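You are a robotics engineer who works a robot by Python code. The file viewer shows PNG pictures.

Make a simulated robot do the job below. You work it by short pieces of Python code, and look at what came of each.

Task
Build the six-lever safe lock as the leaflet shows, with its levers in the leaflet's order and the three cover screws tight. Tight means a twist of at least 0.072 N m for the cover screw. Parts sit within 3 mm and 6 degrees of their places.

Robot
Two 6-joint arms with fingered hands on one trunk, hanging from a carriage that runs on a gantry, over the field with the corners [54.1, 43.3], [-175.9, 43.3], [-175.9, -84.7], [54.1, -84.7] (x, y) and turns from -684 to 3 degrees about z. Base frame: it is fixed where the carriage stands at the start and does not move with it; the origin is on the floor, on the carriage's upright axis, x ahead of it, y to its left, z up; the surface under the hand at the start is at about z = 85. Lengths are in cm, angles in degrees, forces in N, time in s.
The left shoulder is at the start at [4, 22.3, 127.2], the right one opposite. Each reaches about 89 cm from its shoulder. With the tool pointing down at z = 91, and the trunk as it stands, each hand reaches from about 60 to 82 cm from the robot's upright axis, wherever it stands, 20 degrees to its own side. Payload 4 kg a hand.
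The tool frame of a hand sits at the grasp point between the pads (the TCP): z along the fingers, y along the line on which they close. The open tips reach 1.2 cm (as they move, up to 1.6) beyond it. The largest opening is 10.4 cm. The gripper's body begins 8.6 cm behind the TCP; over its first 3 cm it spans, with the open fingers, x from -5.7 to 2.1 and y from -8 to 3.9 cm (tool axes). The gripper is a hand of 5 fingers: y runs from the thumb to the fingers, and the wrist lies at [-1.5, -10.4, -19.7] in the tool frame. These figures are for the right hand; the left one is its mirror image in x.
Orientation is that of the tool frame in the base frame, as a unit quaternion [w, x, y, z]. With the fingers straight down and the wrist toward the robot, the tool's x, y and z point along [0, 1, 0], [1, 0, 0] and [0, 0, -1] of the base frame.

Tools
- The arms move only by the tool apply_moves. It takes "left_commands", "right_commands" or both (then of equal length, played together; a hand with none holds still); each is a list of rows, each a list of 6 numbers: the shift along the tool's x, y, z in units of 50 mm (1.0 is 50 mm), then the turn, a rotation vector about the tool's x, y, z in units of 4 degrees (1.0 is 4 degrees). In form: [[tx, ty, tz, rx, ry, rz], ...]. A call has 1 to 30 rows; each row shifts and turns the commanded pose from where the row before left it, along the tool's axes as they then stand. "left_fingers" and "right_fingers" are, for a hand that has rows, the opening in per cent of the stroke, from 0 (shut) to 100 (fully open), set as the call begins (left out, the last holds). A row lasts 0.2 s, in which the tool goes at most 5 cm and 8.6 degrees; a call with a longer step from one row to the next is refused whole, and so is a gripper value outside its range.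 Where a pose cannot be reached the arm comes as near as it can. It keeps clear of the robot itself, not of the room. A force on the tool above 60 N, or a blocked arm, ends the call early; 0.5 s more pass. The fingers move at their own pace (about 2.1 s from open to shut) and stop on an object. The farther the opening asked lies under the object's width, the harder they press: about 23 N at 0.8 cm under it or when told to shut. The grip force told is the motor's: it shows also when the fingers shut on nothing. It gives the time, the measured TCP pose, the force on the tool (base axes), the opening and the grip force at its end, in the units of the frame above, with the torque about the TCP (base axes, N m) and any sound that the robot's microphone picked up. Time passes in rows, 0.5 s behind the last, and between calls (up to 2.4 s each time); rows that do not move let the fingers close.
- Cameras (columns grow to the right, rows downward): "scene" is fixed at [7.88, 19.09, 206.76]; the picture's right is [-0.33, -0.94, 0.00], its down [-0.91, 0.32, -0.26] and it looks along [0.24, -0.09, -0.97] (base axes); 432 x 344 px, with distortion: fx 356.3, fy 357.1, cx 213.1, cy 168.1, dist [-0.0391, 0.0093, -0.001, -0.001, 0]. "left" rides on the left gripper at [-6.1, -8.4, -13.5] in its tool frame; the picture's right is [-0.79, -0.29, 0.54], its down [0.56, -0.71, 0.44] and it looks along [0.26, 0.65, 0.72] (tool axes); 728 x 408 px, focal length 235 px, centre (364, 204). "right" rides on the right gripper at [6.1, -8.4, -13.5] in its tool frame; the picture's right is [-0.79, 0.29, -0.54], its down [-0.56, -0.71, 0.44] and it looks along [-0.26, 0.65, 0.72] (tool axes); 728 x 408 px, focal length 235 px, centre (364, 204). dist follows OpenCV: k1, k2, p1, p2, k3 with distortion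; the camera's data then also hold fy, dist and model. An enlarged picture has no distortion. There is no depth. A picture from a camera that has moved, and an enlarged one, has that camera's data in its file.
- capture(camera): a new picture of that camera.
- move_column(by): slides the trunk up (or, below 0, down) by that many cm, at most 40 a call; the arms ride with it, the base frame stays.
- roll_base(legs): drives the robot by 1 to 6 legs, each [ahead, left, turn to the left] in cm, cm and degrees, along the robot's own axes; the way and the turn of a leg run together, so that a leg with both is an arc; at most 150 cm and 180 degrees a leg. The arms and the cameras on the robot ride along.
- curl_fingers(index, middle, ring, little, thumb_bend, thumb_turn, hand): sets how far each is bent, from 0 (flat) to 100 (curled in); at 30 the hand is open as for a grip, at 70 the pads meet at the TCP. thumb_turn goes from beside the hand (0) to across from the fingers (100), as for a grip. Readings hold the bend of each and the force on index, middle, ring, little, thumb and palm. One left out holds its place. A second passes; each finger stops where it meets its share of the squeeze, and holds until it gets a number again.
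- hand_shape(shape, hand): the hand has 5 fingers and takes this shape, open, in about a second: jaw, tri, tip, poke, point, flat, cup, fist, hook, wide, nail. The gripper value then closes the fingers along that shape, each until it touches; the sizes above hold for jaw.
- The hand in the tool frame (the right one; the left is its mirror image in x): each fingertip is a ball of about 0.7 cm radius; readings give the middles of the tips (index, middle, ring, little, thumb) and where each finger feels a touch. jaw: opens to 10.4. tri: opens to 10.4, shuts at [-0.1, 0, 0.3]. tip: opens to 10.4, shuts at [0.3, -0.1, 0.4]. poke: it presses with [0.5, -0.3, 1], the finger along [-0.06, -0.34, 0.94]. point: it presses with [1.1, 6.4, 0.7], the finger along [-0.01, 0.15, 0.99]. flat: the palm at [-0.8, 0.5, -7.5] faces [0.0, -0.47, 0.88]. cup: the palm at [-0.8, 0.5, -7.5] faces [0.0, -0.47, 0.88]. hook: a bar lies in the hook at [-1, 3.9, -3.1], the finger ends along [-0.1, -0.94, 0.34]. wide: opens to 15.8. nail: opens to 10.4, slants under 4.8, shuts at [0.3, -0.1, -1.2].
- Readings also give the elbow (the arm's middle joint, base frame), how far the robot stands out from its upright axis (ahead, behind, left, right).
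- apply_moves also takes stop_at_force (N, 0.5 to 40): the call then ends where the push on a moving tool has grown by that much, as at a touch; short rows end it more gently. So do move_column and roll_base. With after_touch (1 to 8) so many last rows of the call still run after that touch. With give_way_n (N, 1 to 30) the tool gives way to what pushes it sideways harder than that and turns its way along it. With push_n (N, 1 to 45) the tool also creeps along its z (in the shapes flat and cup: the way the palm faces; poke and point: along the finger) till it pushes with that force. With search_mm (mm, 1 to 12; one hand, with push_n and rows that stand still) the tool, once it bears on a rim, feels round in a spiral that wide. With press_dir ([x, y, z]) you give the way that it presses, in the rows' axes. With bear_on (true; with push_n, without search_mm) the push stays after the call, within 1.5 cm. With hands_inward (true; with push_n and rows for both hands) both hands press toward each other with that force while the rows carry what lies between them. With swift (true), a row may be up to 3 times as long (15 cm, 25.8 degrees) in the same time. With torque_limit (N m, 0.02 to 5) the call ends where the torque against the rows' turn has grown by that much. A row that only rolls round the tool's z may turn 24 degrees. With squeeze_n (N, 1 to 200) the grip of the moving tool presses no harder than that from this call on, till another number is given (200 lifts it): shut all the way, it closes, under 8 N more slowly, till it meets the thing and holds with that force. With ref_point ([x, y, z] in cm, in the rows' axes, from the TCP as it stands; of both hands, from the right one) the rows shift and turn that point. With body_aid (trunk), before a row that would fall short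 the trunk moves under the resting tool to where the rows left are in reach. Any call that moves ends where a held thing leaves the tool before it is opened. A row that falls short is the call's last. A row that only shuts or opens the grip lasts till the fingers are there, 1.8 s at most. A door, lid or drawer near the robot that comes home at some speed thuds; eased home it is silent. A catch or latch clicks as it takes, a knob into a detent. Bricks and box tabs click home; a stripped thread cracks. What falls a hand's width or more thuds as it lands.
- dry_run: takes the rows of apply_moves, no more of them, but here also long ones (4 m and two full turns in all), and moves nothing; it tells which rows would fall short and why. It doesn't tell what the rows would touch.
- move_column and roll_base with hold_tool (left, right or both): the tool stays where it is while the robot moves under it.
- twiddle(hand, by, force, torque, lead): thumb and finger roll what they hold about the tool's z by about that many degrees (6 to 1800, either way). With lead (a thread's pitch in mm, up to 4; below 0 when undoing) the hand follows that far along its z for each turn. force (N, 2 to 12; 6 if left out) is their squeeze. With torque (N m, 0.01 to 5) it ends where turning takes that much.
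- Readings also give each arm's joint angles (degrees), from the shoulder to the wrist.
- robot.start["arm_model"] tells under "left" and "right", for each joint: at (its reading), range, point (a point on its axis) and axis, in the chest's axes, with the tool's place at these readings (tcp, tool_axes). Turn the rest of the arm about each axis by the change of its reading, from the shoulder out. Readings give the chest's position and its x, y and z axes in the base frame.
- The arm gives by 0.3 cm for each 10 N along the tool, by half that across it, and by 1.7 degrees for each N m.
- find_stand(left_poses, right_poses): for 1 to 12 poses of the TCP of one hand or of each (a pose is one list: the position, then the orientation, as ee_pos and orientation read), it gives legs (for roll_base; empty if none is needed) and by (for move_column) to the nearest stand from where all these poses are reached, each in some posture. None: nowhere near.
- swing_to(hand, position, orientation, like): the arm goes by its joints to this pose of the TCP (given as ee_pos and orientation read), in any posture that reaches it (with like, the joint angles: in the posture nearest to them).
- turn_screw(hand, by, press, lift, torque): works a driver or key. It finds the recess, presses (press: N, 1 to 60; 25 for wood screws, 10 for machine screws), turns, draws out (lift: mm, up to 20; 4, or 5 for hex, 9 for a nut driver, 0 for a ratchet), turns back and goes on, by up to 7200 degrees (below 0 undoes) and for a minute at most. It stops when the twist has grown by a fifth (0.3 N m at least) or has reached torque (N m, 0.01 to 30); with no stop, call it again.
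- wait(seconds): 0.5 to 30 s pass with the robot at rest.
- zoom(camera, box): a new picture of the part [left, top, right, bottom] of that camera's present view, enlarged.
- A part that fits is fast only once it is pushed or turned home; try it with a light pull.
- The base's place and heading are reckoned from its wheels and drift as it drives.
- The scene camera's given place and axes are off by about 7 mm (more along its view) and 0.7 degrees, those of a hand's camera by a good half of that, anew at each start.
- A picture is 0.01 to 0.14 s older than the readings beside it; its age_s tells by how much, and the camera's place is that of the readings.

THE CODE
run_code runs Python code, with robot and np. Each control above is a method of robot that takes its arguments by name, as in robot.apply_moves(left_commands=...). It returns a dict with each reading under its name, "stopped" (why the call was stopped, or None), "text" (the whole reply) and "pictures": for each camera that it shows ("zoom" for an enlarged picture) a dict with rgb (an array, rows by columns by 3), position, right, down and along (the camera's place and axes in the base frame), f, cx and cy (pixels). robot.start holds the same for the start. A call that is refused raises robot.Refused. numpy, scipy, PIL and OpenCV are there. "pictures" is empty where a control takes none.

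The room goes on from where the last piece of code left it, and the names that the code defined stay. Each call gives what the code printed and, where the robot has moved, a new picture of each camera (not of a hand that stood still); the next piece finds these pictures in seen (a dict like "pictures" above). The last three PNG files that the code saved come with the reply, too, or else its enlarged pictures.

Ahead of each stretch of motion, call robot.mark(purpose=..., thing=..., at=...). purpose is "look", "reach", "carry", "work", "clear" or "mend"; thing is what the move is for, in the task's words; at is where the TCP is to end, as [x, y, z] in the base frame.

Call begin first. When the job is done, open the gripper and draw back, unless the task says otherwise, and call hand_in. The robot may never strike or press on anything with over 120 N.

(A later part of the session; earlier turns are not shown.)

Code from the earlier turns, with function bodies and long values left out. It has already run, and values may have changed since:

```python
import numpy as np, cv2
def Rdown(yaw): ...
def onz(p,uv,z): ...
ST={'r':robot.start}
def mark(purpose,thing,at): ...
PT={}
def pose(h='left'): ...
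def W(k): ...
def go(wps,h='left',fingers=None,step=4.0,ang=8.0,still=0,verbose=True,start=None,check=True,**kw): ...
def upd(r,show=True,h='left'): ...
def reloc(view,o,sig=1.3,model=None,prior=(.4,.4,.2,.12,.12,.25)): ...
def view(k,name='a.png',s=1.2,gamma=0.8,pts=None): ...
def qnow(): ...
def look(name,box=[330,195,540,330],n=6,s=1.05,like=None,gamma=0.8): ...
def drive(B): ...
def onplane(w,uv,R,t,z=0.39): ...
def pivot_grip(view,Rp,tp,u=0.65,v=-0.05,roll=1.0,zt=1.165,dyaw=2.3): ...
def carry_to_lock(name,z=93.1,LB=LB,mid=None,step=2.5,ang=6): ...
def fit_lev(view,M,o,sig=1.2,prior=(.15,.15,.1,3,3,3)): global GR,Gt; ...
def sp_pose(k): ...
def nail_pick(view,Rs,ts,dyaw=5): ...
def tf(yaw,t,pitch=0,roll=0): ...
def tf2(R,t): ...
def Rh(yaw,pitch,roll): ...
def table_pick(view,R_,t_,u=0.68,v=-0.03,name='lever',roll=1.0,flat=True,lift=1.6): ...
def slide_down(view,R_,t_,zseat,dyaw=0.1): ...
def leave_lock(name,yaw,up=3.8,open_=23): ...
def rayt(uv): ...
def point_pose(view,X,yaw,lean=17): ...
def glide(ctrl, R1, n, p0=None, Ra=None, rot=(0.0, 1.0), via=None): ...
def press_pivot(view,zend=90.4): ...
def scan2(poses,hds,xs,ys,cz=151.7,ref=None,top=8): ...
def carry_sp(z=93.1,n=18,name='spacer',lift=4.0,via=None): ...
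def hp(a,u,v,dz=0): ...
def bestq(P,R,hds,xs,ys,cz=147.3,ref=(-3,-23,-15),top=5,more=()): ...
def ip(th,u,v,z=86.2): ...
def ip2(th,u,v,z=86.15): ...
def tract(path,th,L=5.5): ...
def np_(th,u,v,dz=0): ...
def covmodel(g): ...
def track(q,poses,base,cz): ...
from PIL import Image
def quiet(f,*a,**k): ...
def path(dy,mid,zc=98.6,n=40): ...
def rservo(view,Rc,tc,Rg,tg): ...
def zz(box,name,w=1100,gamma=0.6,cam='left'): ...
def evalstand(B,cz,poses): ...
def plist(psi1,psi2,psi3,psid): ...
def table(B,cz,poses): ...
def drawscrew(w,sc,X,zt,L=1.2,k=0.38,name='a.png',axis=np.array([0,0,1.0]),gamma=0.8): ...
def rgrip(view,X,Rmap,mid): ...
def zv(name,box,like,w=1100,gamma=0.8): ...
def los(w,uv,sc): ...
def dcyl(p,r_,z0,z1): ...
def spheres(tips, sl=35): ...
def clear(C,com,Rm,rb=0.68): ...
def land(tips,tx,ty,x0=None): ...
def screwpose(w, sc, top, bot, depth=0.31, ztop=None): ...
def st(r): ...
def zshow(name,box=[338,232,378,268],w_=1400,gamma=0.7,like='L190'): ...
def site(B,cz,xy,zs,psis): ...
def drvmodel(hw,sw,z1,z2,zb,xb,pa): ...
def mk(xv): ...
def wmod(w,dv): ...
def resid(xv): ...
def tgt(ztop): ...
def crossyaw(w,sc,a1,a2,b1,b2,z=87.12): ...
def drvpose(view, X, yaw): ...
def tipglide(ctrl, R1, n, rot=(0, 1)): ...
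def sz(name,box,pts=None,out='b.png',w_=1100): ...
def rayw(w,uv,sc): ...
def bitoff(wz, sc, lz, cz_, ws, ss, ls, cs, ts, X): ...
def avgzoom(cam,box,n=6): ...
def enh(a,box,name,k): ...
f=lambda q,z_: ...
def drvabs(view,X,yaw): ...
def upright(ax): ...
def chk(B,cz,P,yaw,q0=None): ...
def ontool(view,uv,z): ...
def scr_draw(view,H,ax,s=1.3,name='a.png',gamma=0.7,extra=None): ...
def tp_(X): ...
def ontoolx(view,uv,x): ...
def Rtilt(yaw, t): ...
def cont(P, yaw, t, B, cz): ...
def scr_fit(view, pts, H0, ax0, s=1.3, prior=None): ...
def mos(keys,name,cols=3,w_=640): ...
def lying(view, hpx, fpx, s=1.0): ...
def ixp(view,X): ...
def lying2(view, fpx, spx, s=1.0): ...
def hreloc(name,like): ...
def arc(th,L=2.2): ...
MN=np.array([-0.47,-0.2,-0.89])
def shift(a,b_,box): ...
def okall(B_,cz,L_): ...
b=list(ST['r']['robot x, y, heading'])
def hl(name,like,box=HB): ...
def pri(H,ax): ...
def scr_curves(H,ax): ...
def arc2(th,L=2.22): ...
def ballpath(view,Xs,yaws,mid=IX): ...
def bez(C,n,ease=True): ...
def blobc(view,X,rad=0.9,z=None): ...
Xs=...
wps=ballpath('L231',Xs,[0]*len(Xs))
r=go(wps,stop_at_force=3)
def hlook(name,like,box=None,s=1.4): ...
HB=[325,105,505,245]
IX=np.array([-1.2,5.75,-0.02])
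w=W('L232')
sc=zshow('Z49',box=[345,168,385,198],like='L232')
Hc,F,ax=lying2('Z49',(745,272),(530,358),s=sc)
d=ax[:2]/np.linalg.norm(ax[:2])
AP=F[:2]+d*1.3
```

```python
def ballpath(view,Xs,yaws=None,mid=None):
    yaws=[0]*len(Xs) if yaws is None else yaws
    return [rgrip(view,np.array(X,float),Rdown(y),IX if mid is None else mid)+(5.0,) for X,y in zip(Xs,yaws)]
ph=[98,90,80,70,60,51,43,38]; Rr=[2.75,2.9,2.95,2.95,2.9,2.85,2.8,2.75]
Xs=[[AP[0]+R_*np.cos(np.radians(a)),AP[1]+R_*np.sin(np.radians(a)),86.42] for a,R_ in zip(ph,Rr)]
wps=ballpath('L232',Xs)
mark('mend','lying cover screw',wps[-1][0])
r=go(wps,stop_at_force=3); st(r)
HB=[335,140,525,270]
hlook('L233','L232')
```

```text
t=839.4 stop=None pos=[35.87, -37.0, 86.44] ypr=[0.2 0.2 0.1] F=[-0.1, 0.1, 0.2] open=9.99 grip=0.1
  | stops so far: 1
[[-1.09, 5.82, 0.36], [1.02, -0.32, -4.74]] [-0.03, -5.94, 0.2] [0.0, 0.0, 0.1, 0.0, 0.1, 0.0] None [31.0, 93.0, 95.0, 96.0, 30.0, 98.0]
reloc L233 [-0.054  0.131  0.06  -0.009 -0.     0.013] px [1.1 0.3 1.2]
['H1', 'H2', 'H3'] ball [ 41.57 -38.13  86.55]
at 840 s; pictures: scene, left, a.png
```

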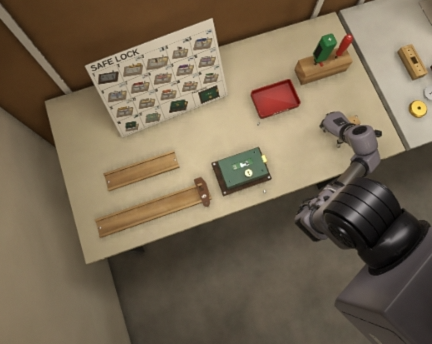

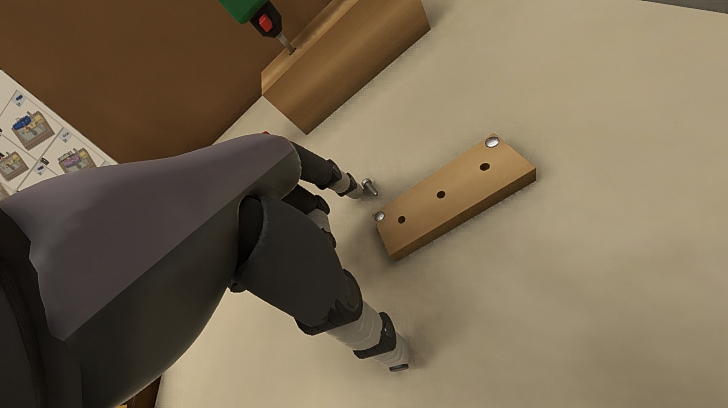

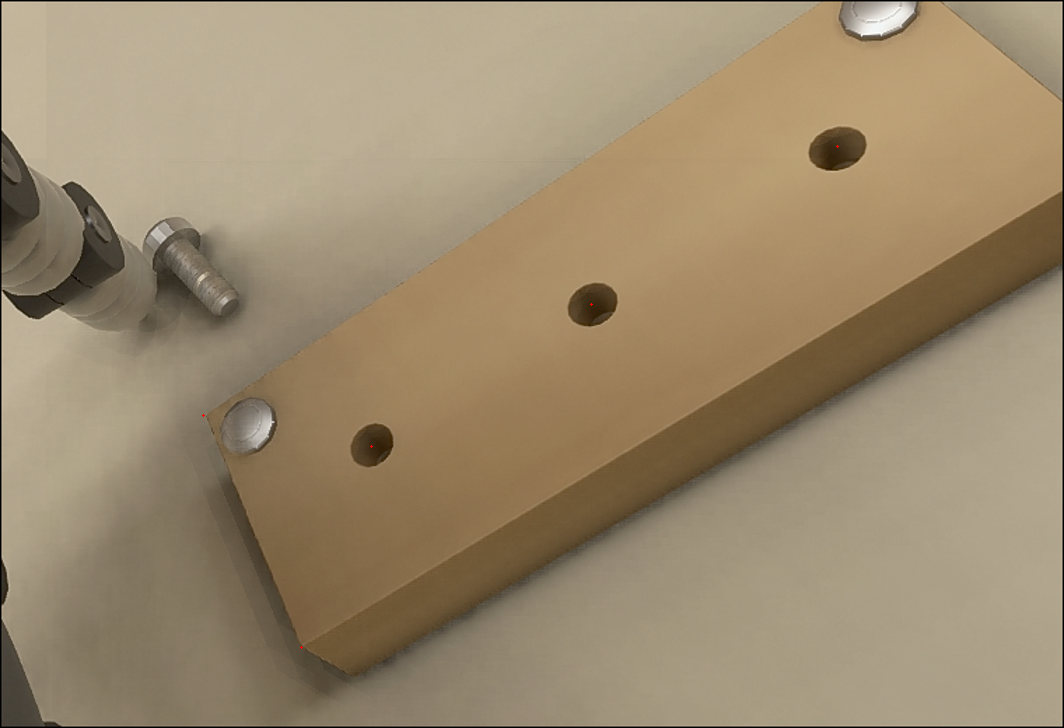

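```python
Hc,F,ax=lying2('L233',(227,304),(183,252),s=1.4)
print('hit y',F[1]+(38.23-F[0])*ax[1]/ax[0])
sc=zshow('Z50',box=[350,172,390,202],like='L233')
H0=F-1.75*ax; scr_draw('Z50',H0,ax,s=sc)
```

```text
head [ 41.99 -39.13  85.96] foot [ 40.63 -39.38  85.72] az -169.4
hit y -39.83400993219343
at 840 s; pictures: a.png
```

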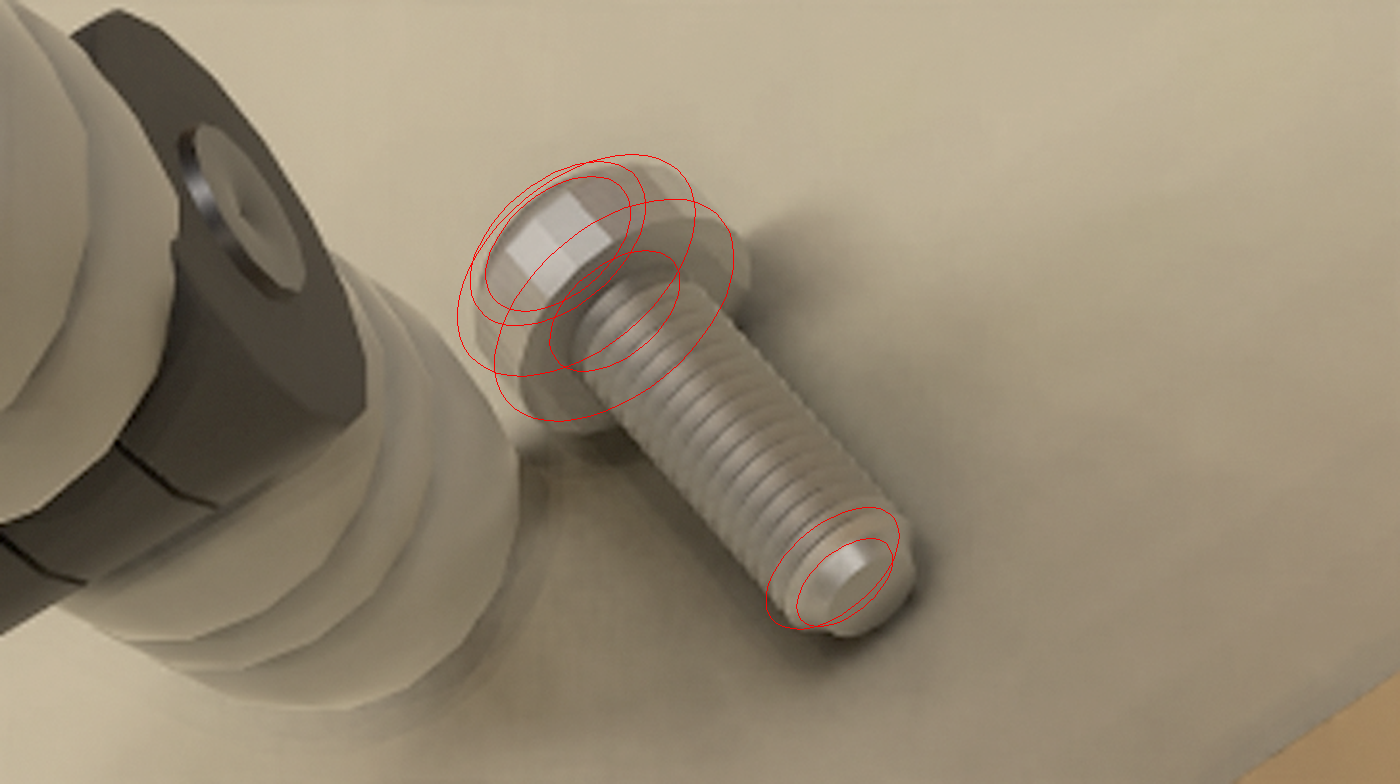

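```python
dA=np.array([np.cos(np.radians(-170)),np.sin(np.radians(-170))]); C0=np.array([42.94,-39.05])
Xs=[[41.95,-37.85,86.55],[42.6,-37.8,86.52],[43.25,-38.2,86.48],[43.5,-38.75,86.42],[*(C0-0.35*dA),86.38],[*(C0+0.1*dA),86.38],[*(C0+0.55*dA),86.38],[*(C0+1.0*dA),86.38],[*(C0+1.3*dA),86.38]]
wps=ballpath('L233',Xs)
mark('mend','lying cover screw',wps[-1][0])
r=go(wps,stop_at_force=3); st(r)
hlook('L234','L233')
```

```text
t=842.1 stop=None pos=[36.02, -38.52, 86.39] ypr=[0.2 0.1 0.1] F=[0.2, 0.8, 0.0] open=9.99 grip=0.1
  | stops so far: 1
[[-1.09, 5.82, 0.36], [1.02, -0.32, -4.74]] [-0.03, -5.94, 0.2] [0.1, 0.1, 0.0, 0.0, 0.0, 0.0] None [31.0, 93.0, 95.0, 96.0, 30.0, 98.0]
reloc L234 [-0.084  0.19   0.064 -0.007 -0.     0.011] px [1.1 0.4 1.2]
['H1', 'H2', 'H3'] ball [ 41.67 -39.44  86.38]
at 842 s; pictures: scene, left, a.png
```

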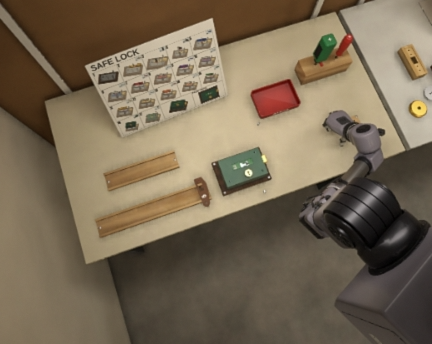

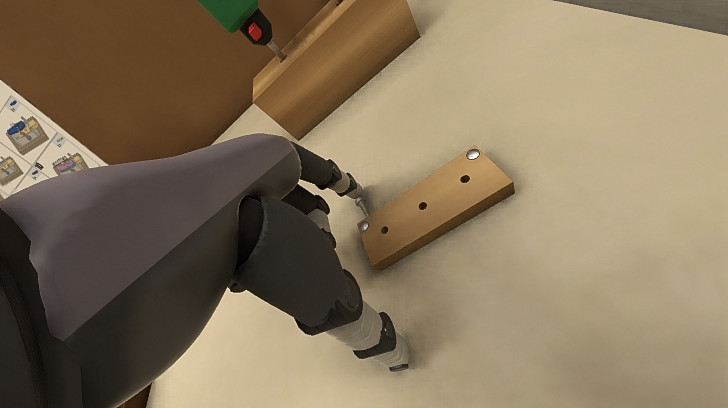

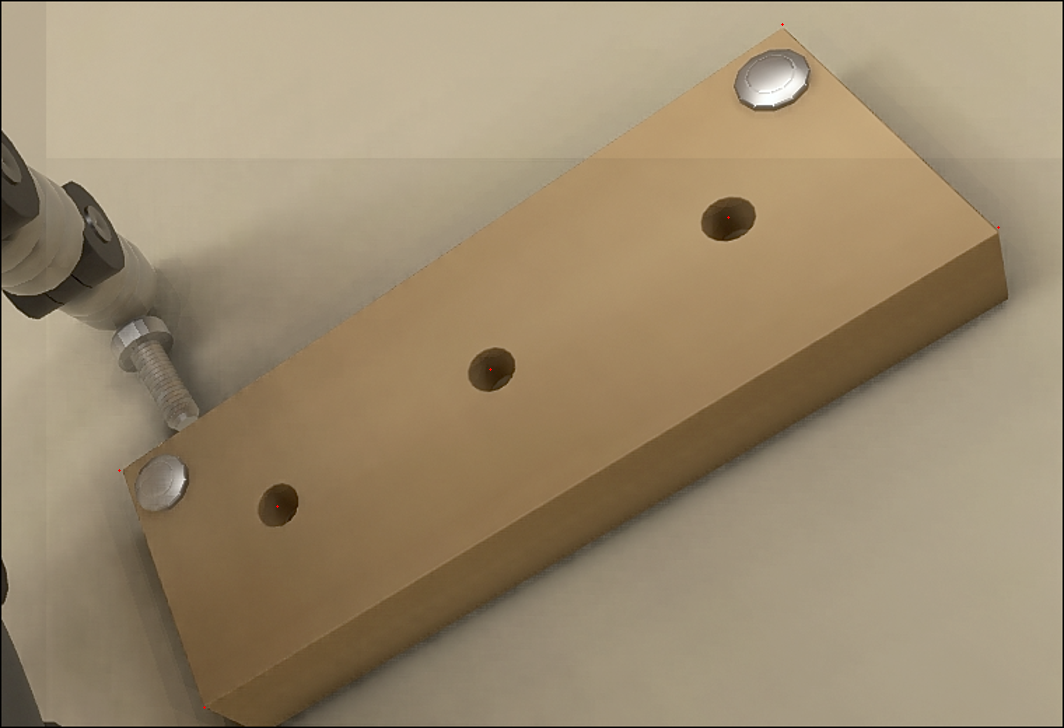

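```python
sc=zshow('Z51',box=[340,192,385,222],like='L234')
Hc,F,ax=lying2('L234',(184,423),(152,357),s=1.4)
print('hit y',F[1]+(38.23-F[0])*ax[1]/ax[0])
H0=F-1.75*ax; scr_draw('Z51',H0,ax,s=sc); print(H0)
```

```text
head [ 40.58 -39.43  85.96] foot [ 39.2  -39.44  85.72] az -179.8
hit y -39.44193340676915
[ 40.927 -39.431  86.017]
at 842 s; pictures: a.png
```

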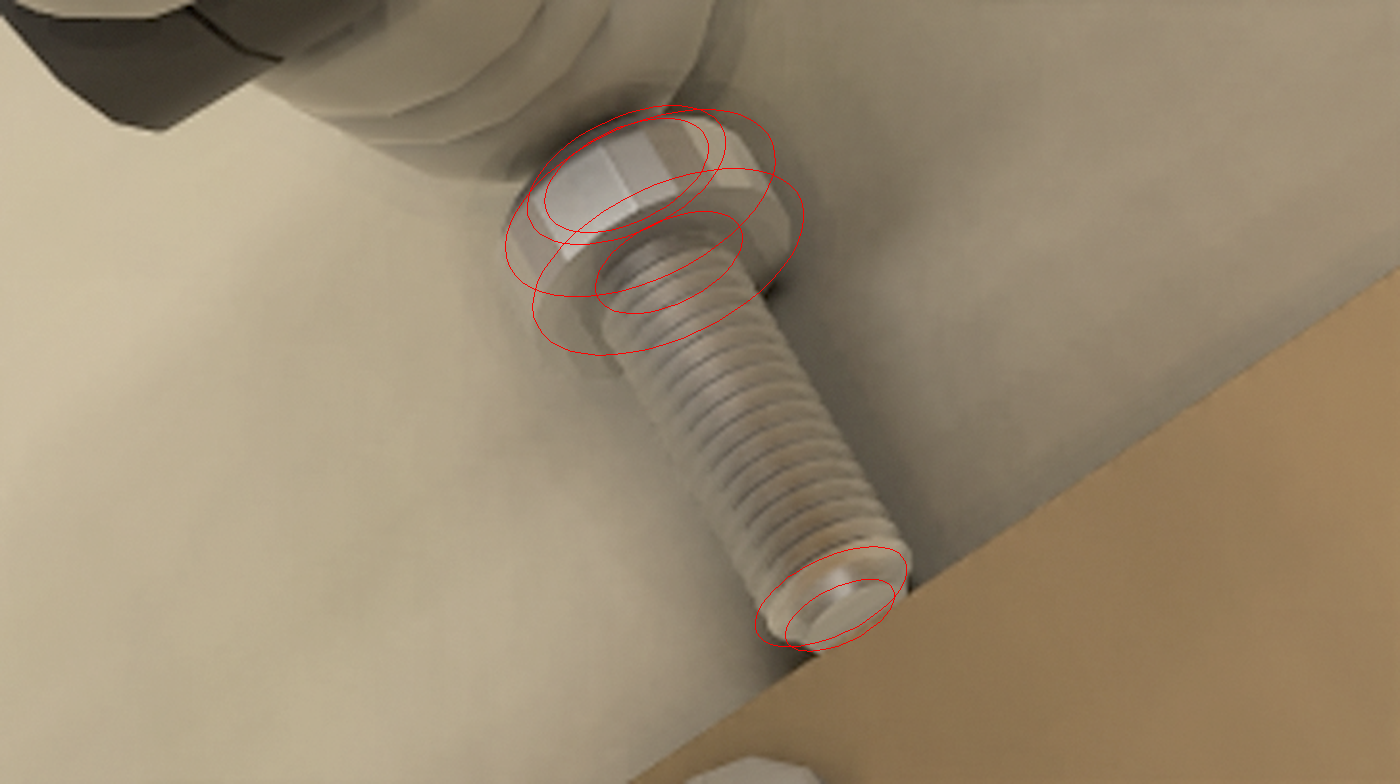

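```python
Xs=[[x,-39.42,86.37] for x in (41.35,41.05,40.85,40.7,40.58,40.46,40.34)]
wps=ballpath('L234',Xs)
mark('mend','lying cover screw',wps[-1][0])
r=go(wps,stop_at_force=1.5,squeeze_n=2); st(r)
HB=[330,150,520,285]
hlook('L235','L234')
sc=zshow('Z52',box=[335,185,385,225],like='L235')
Image.open('a.png').save('b.png'); view('L235',s=1.4,gamma=0.7,pts=[PT[k] for k in ('H1','H2','H3','HFLt','HNLt','HNRt','HFRt')])
```

```text
t=844.5 stop=stopped in row 7 (left hand): the force on the tool changed by as much as was asked; the commanded pose now lies on the row's line, as far along as the tool got pos=[34.86, -38.44, 86.36] ypr=[ 0.2 -0.2 -0.2] F=[0.6, 0.1, 1.3] open=10.05 grip=0.1
  | left_touch: [[-1.09, 5.19, 0.22], -, -, -, -]
  | stops so far: 1
  | stopped in row 7 (left hand): the force on the tool changed by as much as was asked; the commanded pose now lies on the row's line, as far along as the tool got
[[-1.09, 5.82, 0.36], [1.02, -0.32, -4.74]] [-0.03, -5.94, 0.2] [1.7, 0.0, 0.0, 0.0, 0.0, 0.1] [[-1.09, 5.19, 0.22], None, None, None, None] [30.0, 93.0, 95.0, 96.0, 30.0, 98.0]
reloc L235 [ 0.012  0.191  0.075 -0.006 -0.002  0.006] px [1.2 0.4 1.3]
['H1', 'H2', 'H3'] ball [ 40.51 -39.4   86.4 ]
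at 844 s; pictures: scene, left, b.png, a.png
```

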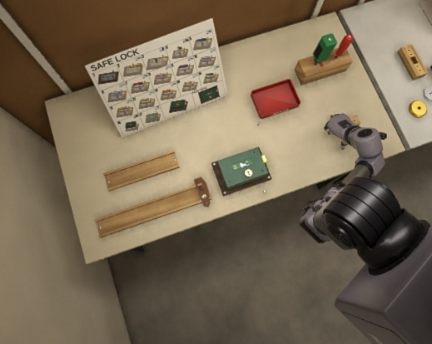

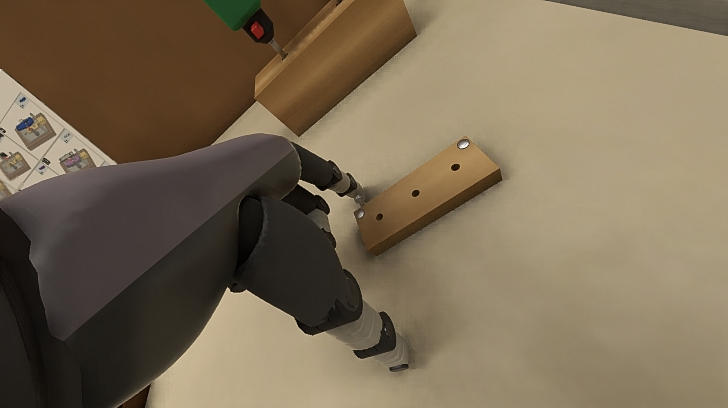

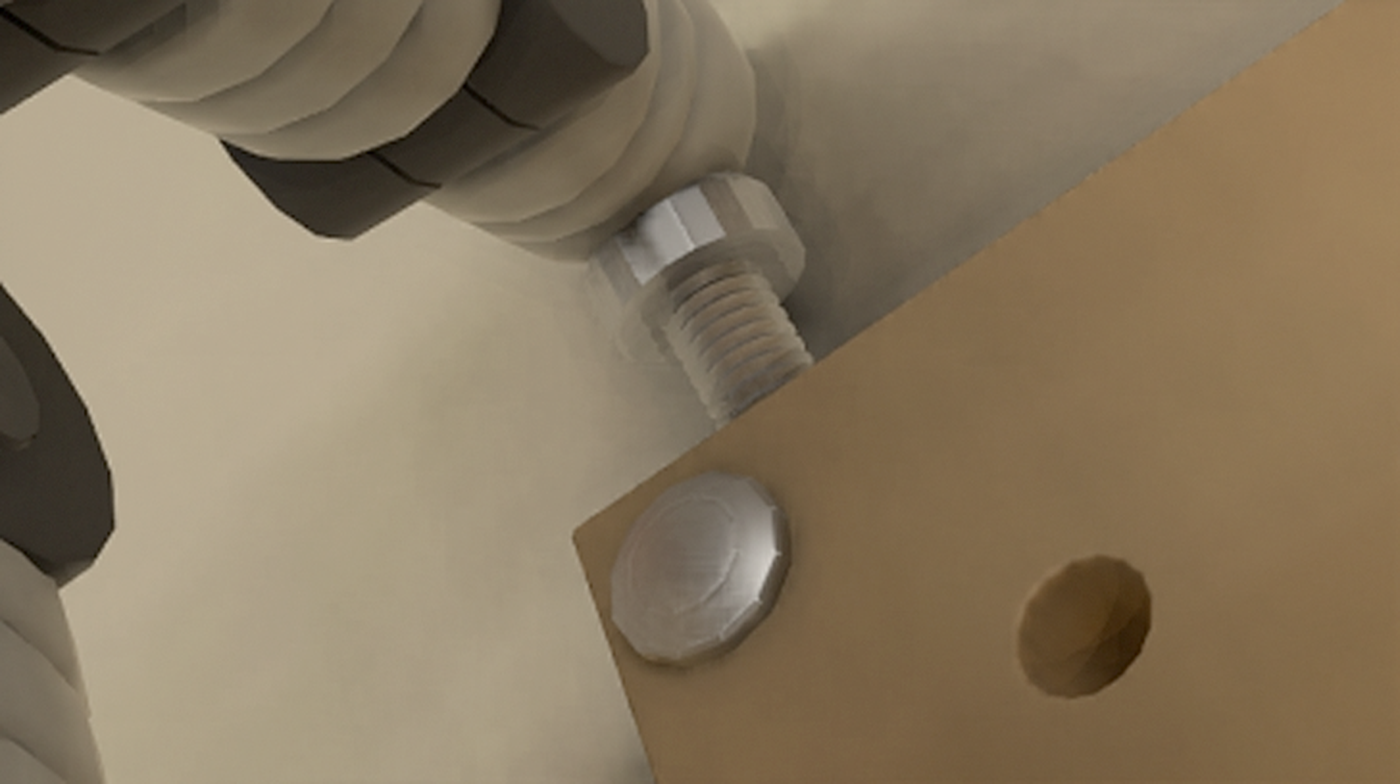

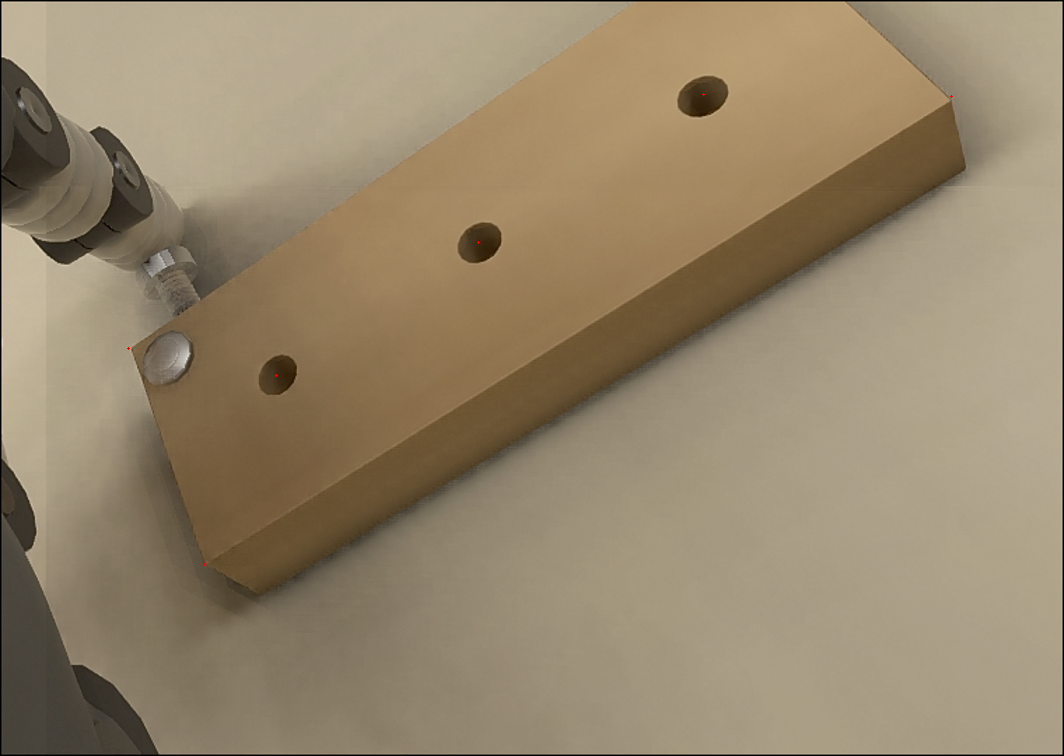

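```python
for k in ['Z39','Z40','Z41','Z42','Z43','Z52']:
    w=W(k); print(k,(w['tp']+w['tR']@IX-np.array([38.23,0,85.47])).round(2))
for k in ['Z44','Z45','Z46']:
    w=W(k); print(k,(w['tp']+w['tR']@MN).round(2), w['tp'].round(2))
print([arc(t).round(2).tolist() for t in (18,45,68,88)])
w=W('Z52'); print(onz(w,np.array((762,392))/sc,85.47+0.38)[0], onz(w,np.array((700,270))/sc,85.47+0.48)[0])
```

```text
Z39 [  2.2  -43.7    0.82]
Z40 [  1.77 -43.68   1.67]
Z41 [  0.91 -43.48   2.09]
Z42 [  0.05 -43.16   2.2 ]
Z43 [  0.3  -43.11   4.04]
Z52 [  2.28 -39.4    0.93]
Z44 [ 38.37 -43.25  87.01] [ 38.58 -42.79  86.12]
Z45 [ 38.43 -43.26  87.25] [ 38.64 -42.8   86.36]
Z46 [ 38.62 -43.23  88.95] [ 38.83 -42.77  88.06]
[[2.17, -0.29, 0.92], [1.73, -0.22, 1.73], [1.06, -0.12, 2.13], [0.33, -0.01, 2.21]]
[ 39.144 -39.404  85.85 ] [ 39.831 -39.381  85.95 ]
at 844 s; pictures: none, as the robot has not moved
```

```python
def arc3(th,L=2.22,y0=-39.42,bias=0.05):
    t=np.radians(th); return np.array([38.23+0.25*np.sin(t)+L*np.cos(t),y0+bias*np.cos(t),85.47+0.25*np.cos(t)+L*np.sin(t)])
Xs=[arc3(t) for t in (23,29,35,41,46,50)]
wps=ballpath('L235',Xs)
mark('mend','lying cover screw',wps[-1][0])
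r=upd(robot.curl_fingers(index=37,hand='left')); st(r)
r=go(wps); st(r)
hlook('L236','L235')
sc=zshow('Z53',box=[335,185,385,225],like='L236')
```

```text
t=845.4 stop=None pos=[34.82, -38.44, 86.34] ypr=[ 0.2 -0.2 -0.2] F=[0.92, 0.29, 0.53] open=10.34 grip=0.1
  | left_touch: [[-1.04, 5.31, 0.25], -, -, -, -]
  | stops so far: 1
[[-1.07, 5.94, 0.28], [1.02, -0.32, -4.74]] [-0.03, -5.94, 0.2] [0.8, 0.0, 0.0, 0.0, 0.0, 0.1] [[-1.04, 5.31, 0.25], None, None, None, None] [31.0, 93.0, 95.0, 96.0, 30.0, 98.0]
t=846.8 stop=None pos=[34.17, -38.44, 87.23] ypr=[0.2 0.2 0. ] F=[0.6, 1.2, 0.9] open=10.34 grip=0.8
  | left_touch: [[-1.17, 5.66, 0.71], -, -, -, -]
  | stops so far: 1
[[-1.06, 5.73, 0.15], [1.02, -0.32, -4.74]] [-0.03, -5.94, 0.2] [0.4, 0.0, 0.0, 0.1, 0.0, 0.1] [[-1.17, 5.66, 0.71], None, None, None, None] [32.0, 93.0, 95.0, 96.0, 30.0, 98.0]
reloc L236 [-0.032  0.148  0.084 -0.008 -0.002  0.011] px [1.5 0.6 1.8]
['H1', 'H2', 'H3'] ball [ 39.88 -39.36  87.25]
at 847 s; pictures: scene, left, a.png
```

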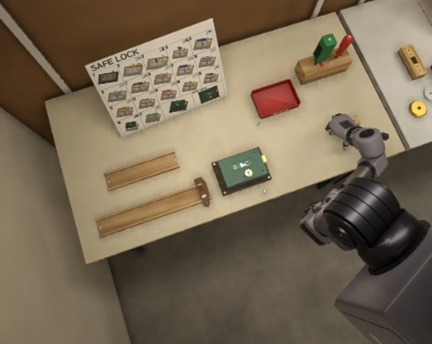

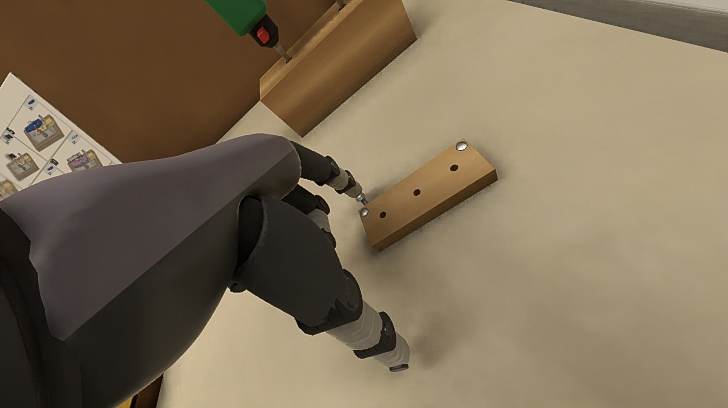

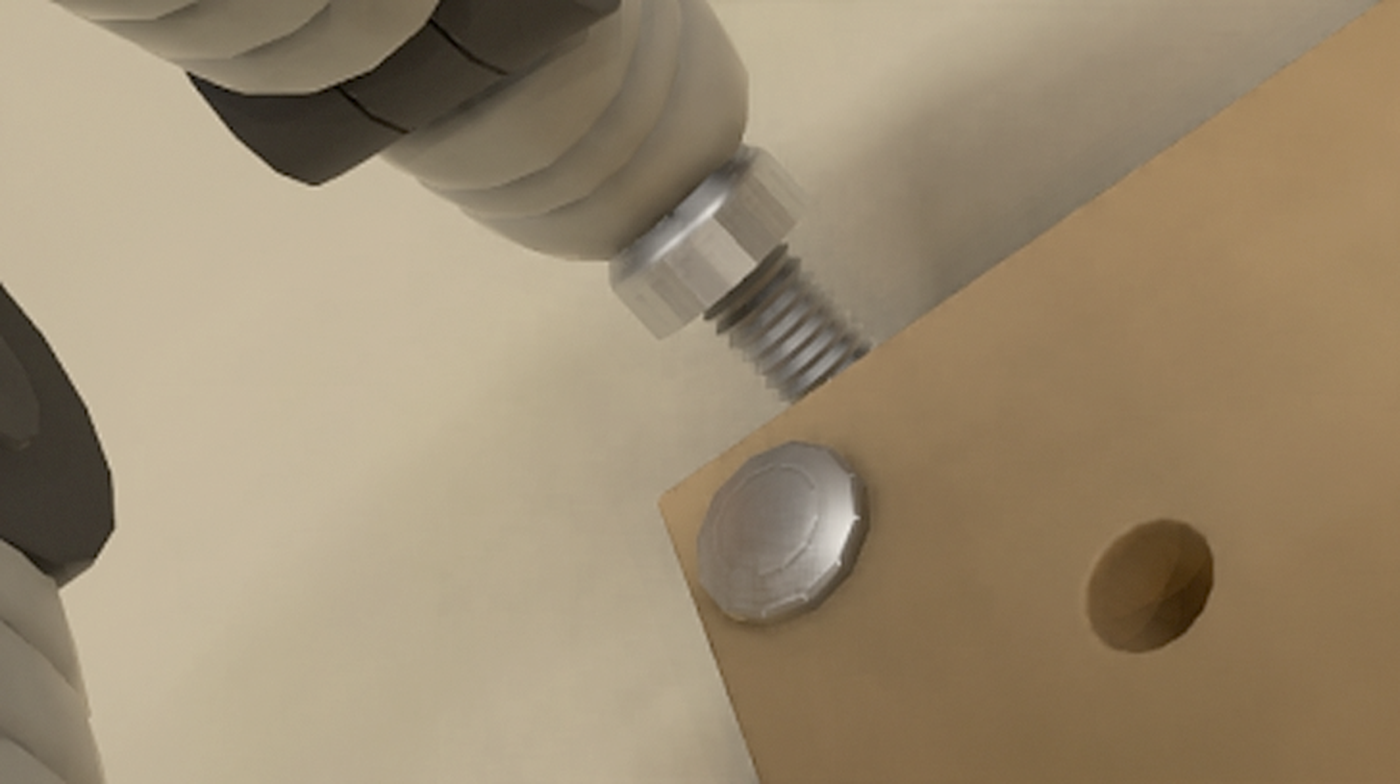

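```python
w=W('Z53'); Bc=w['tp']+w['tR']@(np.array(r['left_fingertips'][0])-[0.1,0.1,0.35]); print(Bc)
def pri(H,ax):
    F=H+1.75*ax; t=np.arcsin(-ax[2]); return [(F[0]-38.23-0.2*np.sin(t))*200,(F[2]-85.47-0.2*np.cos(t))*200]
H,ax=scr_fit('Z53',{3:[(661,338),(706,311),(755,268),(806,206)],2:[(612,282),(695,238),(758,150)],'sh':[(722,330),(793,403),(800,258),(868,345)]},np.array([39.5,-39.4,86.9]),np.array([-0.65,0,-0.76]),s=sc,prior=pri)
print(H.round(2),ax.round(2),(H+1.75*ax).round(2)); scr_draw('Z53',H,ax,s=sc)
```

```text
[ 39.756 -39.322  87.427]
rms 3.4 in tool [-1.26  5.28  0.21] [-0.08 -0.57  0.81]
[ 39.4  -39.42  87.01] [-0.58 -0.07 -0.81] [ 38.4  -39.55  85.59]
at 847 s; pictures: a.png
```

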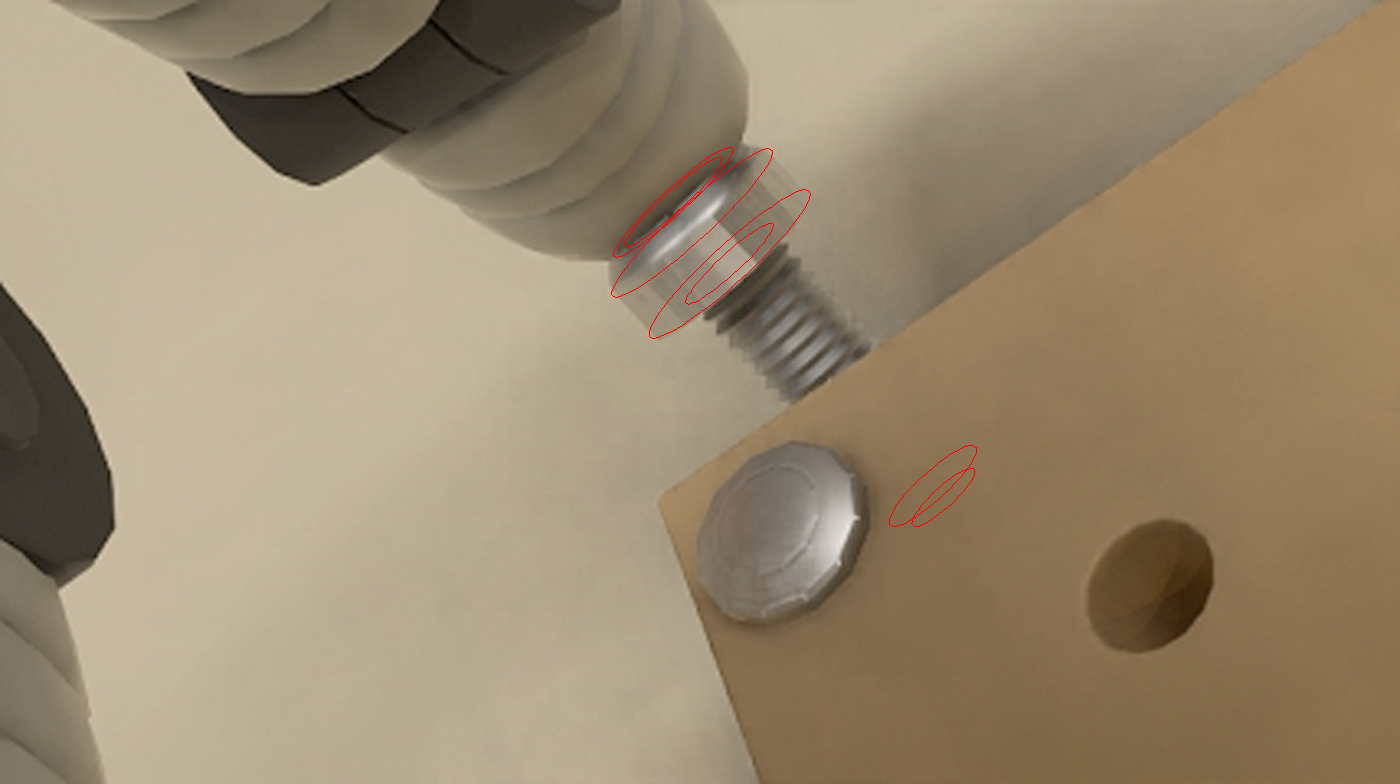

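```python
Xs=[arc3(t,L=2.17,y0=-39.52,bias=0.15) for t in (55,61,66,71,74)]
wps=ballpath('L236',Xs)
r=go(wps); st(r)
hlook('L237','L236')
sc=zshow('Z54',box=[335,185,385,225],like='L237')
w=W('Z54'); Bc=w['tp']+w['tR']@(np.array(r['left_fingertips'][0])-[0.1,0.1,0.35]); print(Bc)
```

```text
t=848.1 stop=None pos=[33.45, -38.49, 87.57] ypr=[0.2 0.1 0.1] F=[0.6, -0.2, 0.7] open=10.34 grip=0.8
  | left_touch: [[-1.18, 5.9, 0.8], -, -, -, -]
  | stops so far: 1
[[-1.06, 5.73, 0.15], [1.02, -0.32, -4.74]] [-0.03, -5.94, 0.2] [0.7, 0.0, 0.0, 0.0, 0.0, 0.0] [[-1.18, 5.9, 0.8], None, None, None, None] [32.0, 93.0, 95.0, 96.0, 30.0, 98.0]
reloc L237 [ 0.113  0.232  0.107 -0.008 -0.004  0.006] px [2.1 0.5 2.2]
['H1', 'H2', 'H3'] ball [ 39.14 -39.44  87.53]
[ 39.022 -39.398  87.714]
at 848 s; pictures: scene, left, a.png
```

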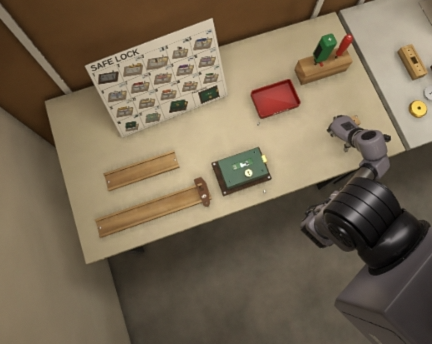

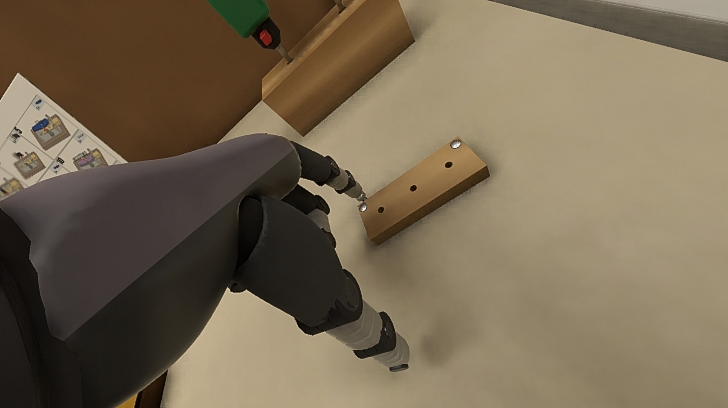

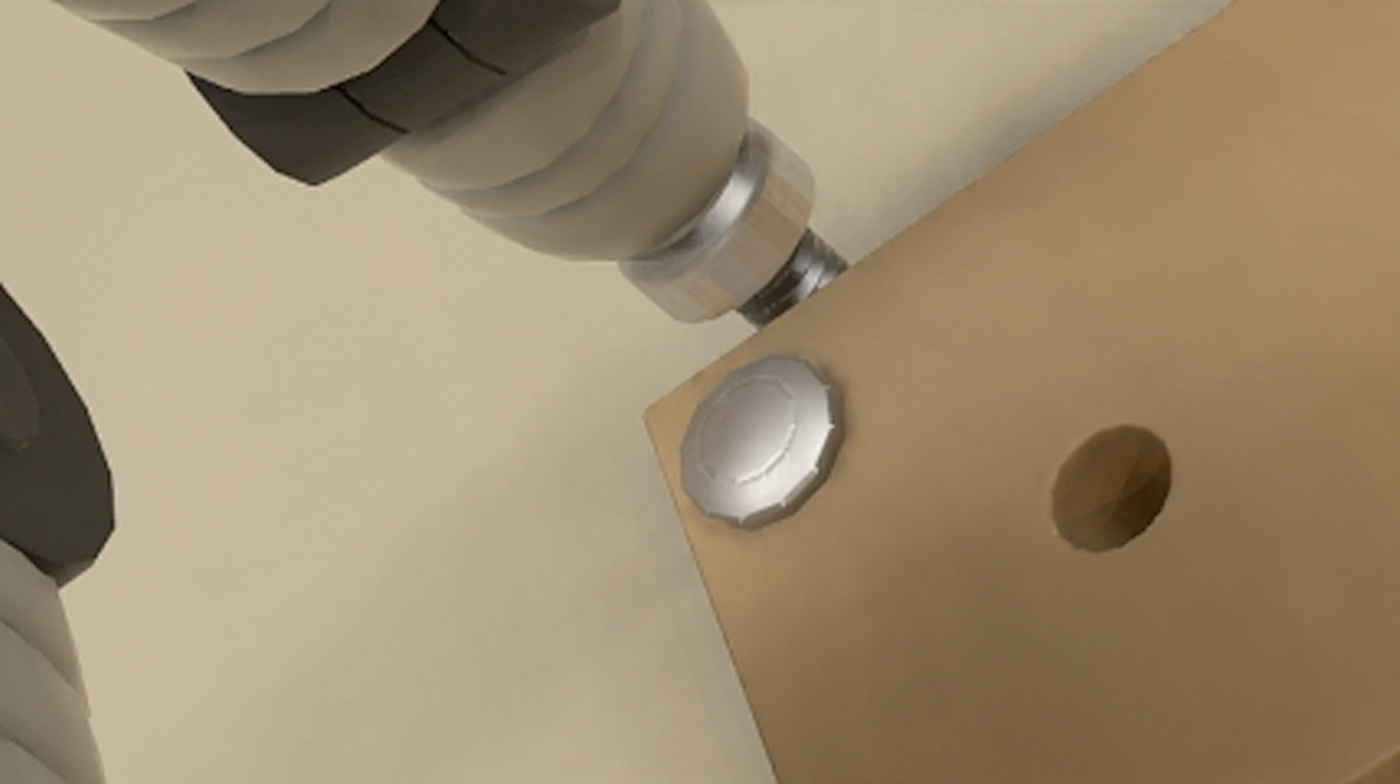

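```python
H,ax=scr_fit('Z54',{3:[(668,318),(705,320),(740,305),(785,265),(810,222),(814,190)],2:[(620,268),(660,276),(700,262),(745,222),(772,165)],'sh':[(738,312),(760,328),(810,230),(848,265)]},np.array([38.9,-39.4,87.15]),np.array([-0.26,0,-0.96]),s=sc,prior=pri)
print(H.round(2),ax.round(2),(H+1.75*ax).round(2)); scr_draw('Z54',H,ax,s=sc)
```

```text
rms 2.5 in tool [-1.28  5.44  0.3 ] [-0.05 -0.23  0.97]
[ 38.83 -39.52  87.21] [-0.23 -0.05 -0.97] [ 38.42 -39.6   85.52]
at 848 s; pictures: a.png
```

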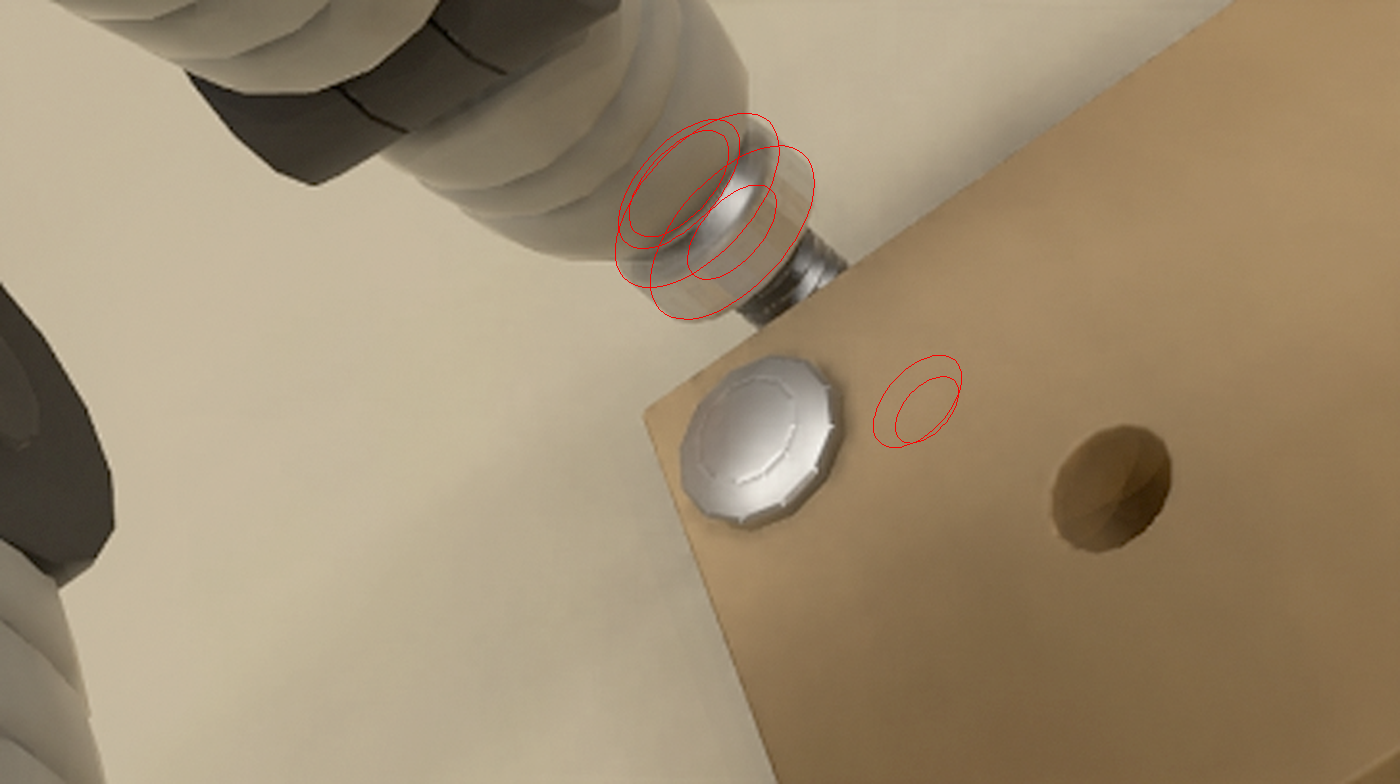

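```python
Xs=[[38.95,-39.48,87.58],[38.78,-39.52,87.61],[38.62,-39.55,87.63],[38.48,-39.57,87.64]]
wps=ballpath('L237',Xs)
r=go(wps); st(r)
hlook('L238','L237')
sc=zshow('Z55',box=[335,185,385,225],like='L238')
w=W('Z55'); Bc=w['tp']+w['tR']@(np.array(r['left_fingertips'][0])-[0.1,0.1,0.35]); print(Bc)
scr_draw('Z55',np.array([38.47,-39.6,87.22]),np.array([0,0,-1.]),s=sc)
```

```text
t=849.1 stop=None pos=[32.66, -38.64, 87.59] ypr=[0.2 0.1 0.1] F=[0.2, 0.0, 0.3] open=10.34 grip=0.2
  | left_touch: [[-0.96, 5.7, 0.89], -, -, -, -]
  | stops so far: 1
[[-1.06, 5.73, 0.15], [1.02, -0.32, -4.74]] [-0.03, -5.94, 0.2] [0.5, 0.0, 0.0, 0.1, 0.1, 0.0] [[-0.96, 5.7, 0.89], None, None, None, None] [32.0, 93.0, 95.0, 96.0, 30.0, 98.0]
reloc L238 [ 0.215  0.256  0.032 -0.002 -0.001  0.005] px [1.3 1.2]
['H1', 'H2'] ball [ 38.54 -39.5   87.56]
[ 38.425 -39.457  87.744]
at 849 s; pictures: scene, left, a.png
```

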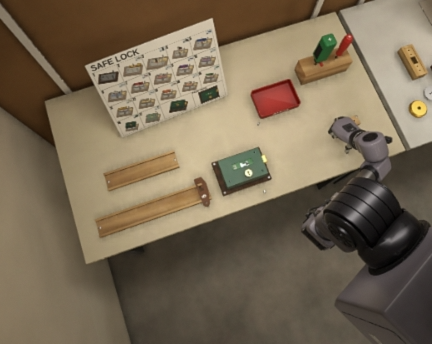

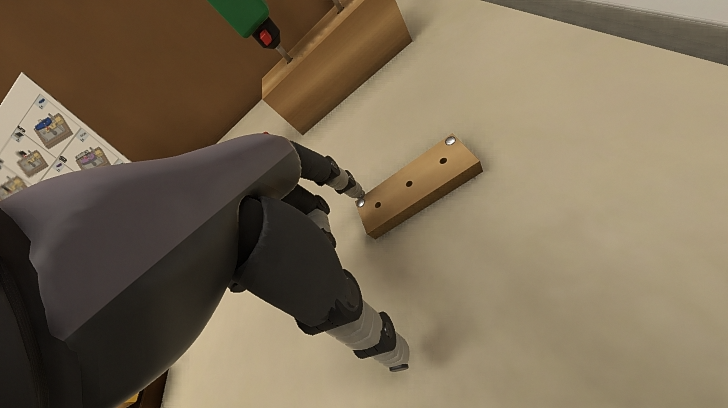

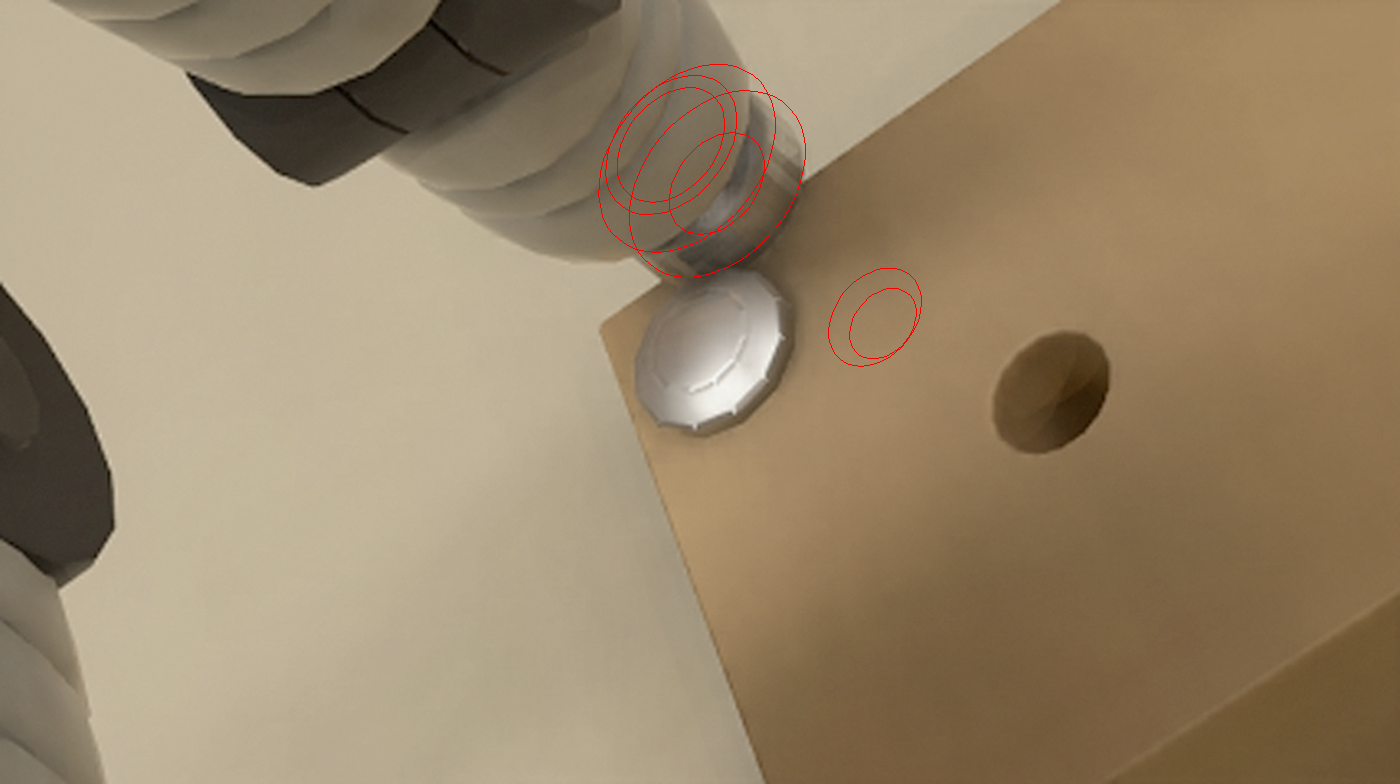

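```python
p,R=pose()
mark('clear','cover screw',p+[0,0,2.0])
r=go([(p+[0,0,0.5],R,5),(p+[0.05,0,1.2],R,5),(p+[0.3,0,2.0],R,5)]); st(r)
hlook('L239','L238',box=[330,135,510,275])
cz=ST['r']['chest position'][2]
for y in (40,55,72,78):
    okall(b,cz,[('pick%d'%y,(38.4,-39.2,86),y),('up',(38.4,-39.2,93),y),('mid',(37,-22,94),y),('PF',(36.0,-6,93),y),('PFlow',(36.0,-6,91.5),y)])
```

```text
t=850.2 stop=None pos=[32.89, -38.56, 89.56] ypr=[-0.2 -0.2 -0.1] F=[-0.6, 0.5, -1.1] open=10.28 grip=0.1
  | stops so far: 1
[[-1.06, 5.73, 0.15], [1.02, -0.32, -4.74]] [-0.03, -5.94, 0.2] [0.1, 0.0, 0.0, 0.1, 0.1, 0.0] None [32.0, 93.0, 95.0, 96.0, 30.0, 98.0]
reloc L239 [-0.209  0.249  0.006  0.002 -0.    -0.008] px [0.5 0.2 0.6]
['H1', 'H2', 'H3'] ball [ 38.58 -39.49  89.79]
[-15.8, -13.39, -64.4] 147.01 ['pick40:m22 J2 0 J4 50', 'up:m20 J2 0 J4 67', 'mid:m15 J2 10 J4 100', 'PF:m25 J2 29 J4 113', 'PFlow:m26 J2 27 J4 110']
[-15.8, -13.39, -64.4] 147.01 ['pick55:m23 J2 0 J4 40', 'up:m14 J2 0 J4 60', 'mid:m6 J2 11 J4 96', 'PF:m15 J2 29 J4 112', 'PFlow:m17 J2 27 J4 109']
[-15.8, -13.39, -64.4] 147.01 ['pick72:m24 J2 1 J4 26', 'up:m8 J2 1 J4 52', 'mid:--', 'PF:m6 J2 31 J4 110', 'PFlow:m8 J2 28 J4 107']
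[-15.8, -13.39, -64.4] 147.01 ['pick78:m16 J2 1 J4 18', 'up:m6 J2 2 J4 49', 'mid:--', 'PF:m4 J2 32 J4 109', 'PFlow:m6 J2 29 J4 106']
at 850 s; pictures: scene, left, a.png
```

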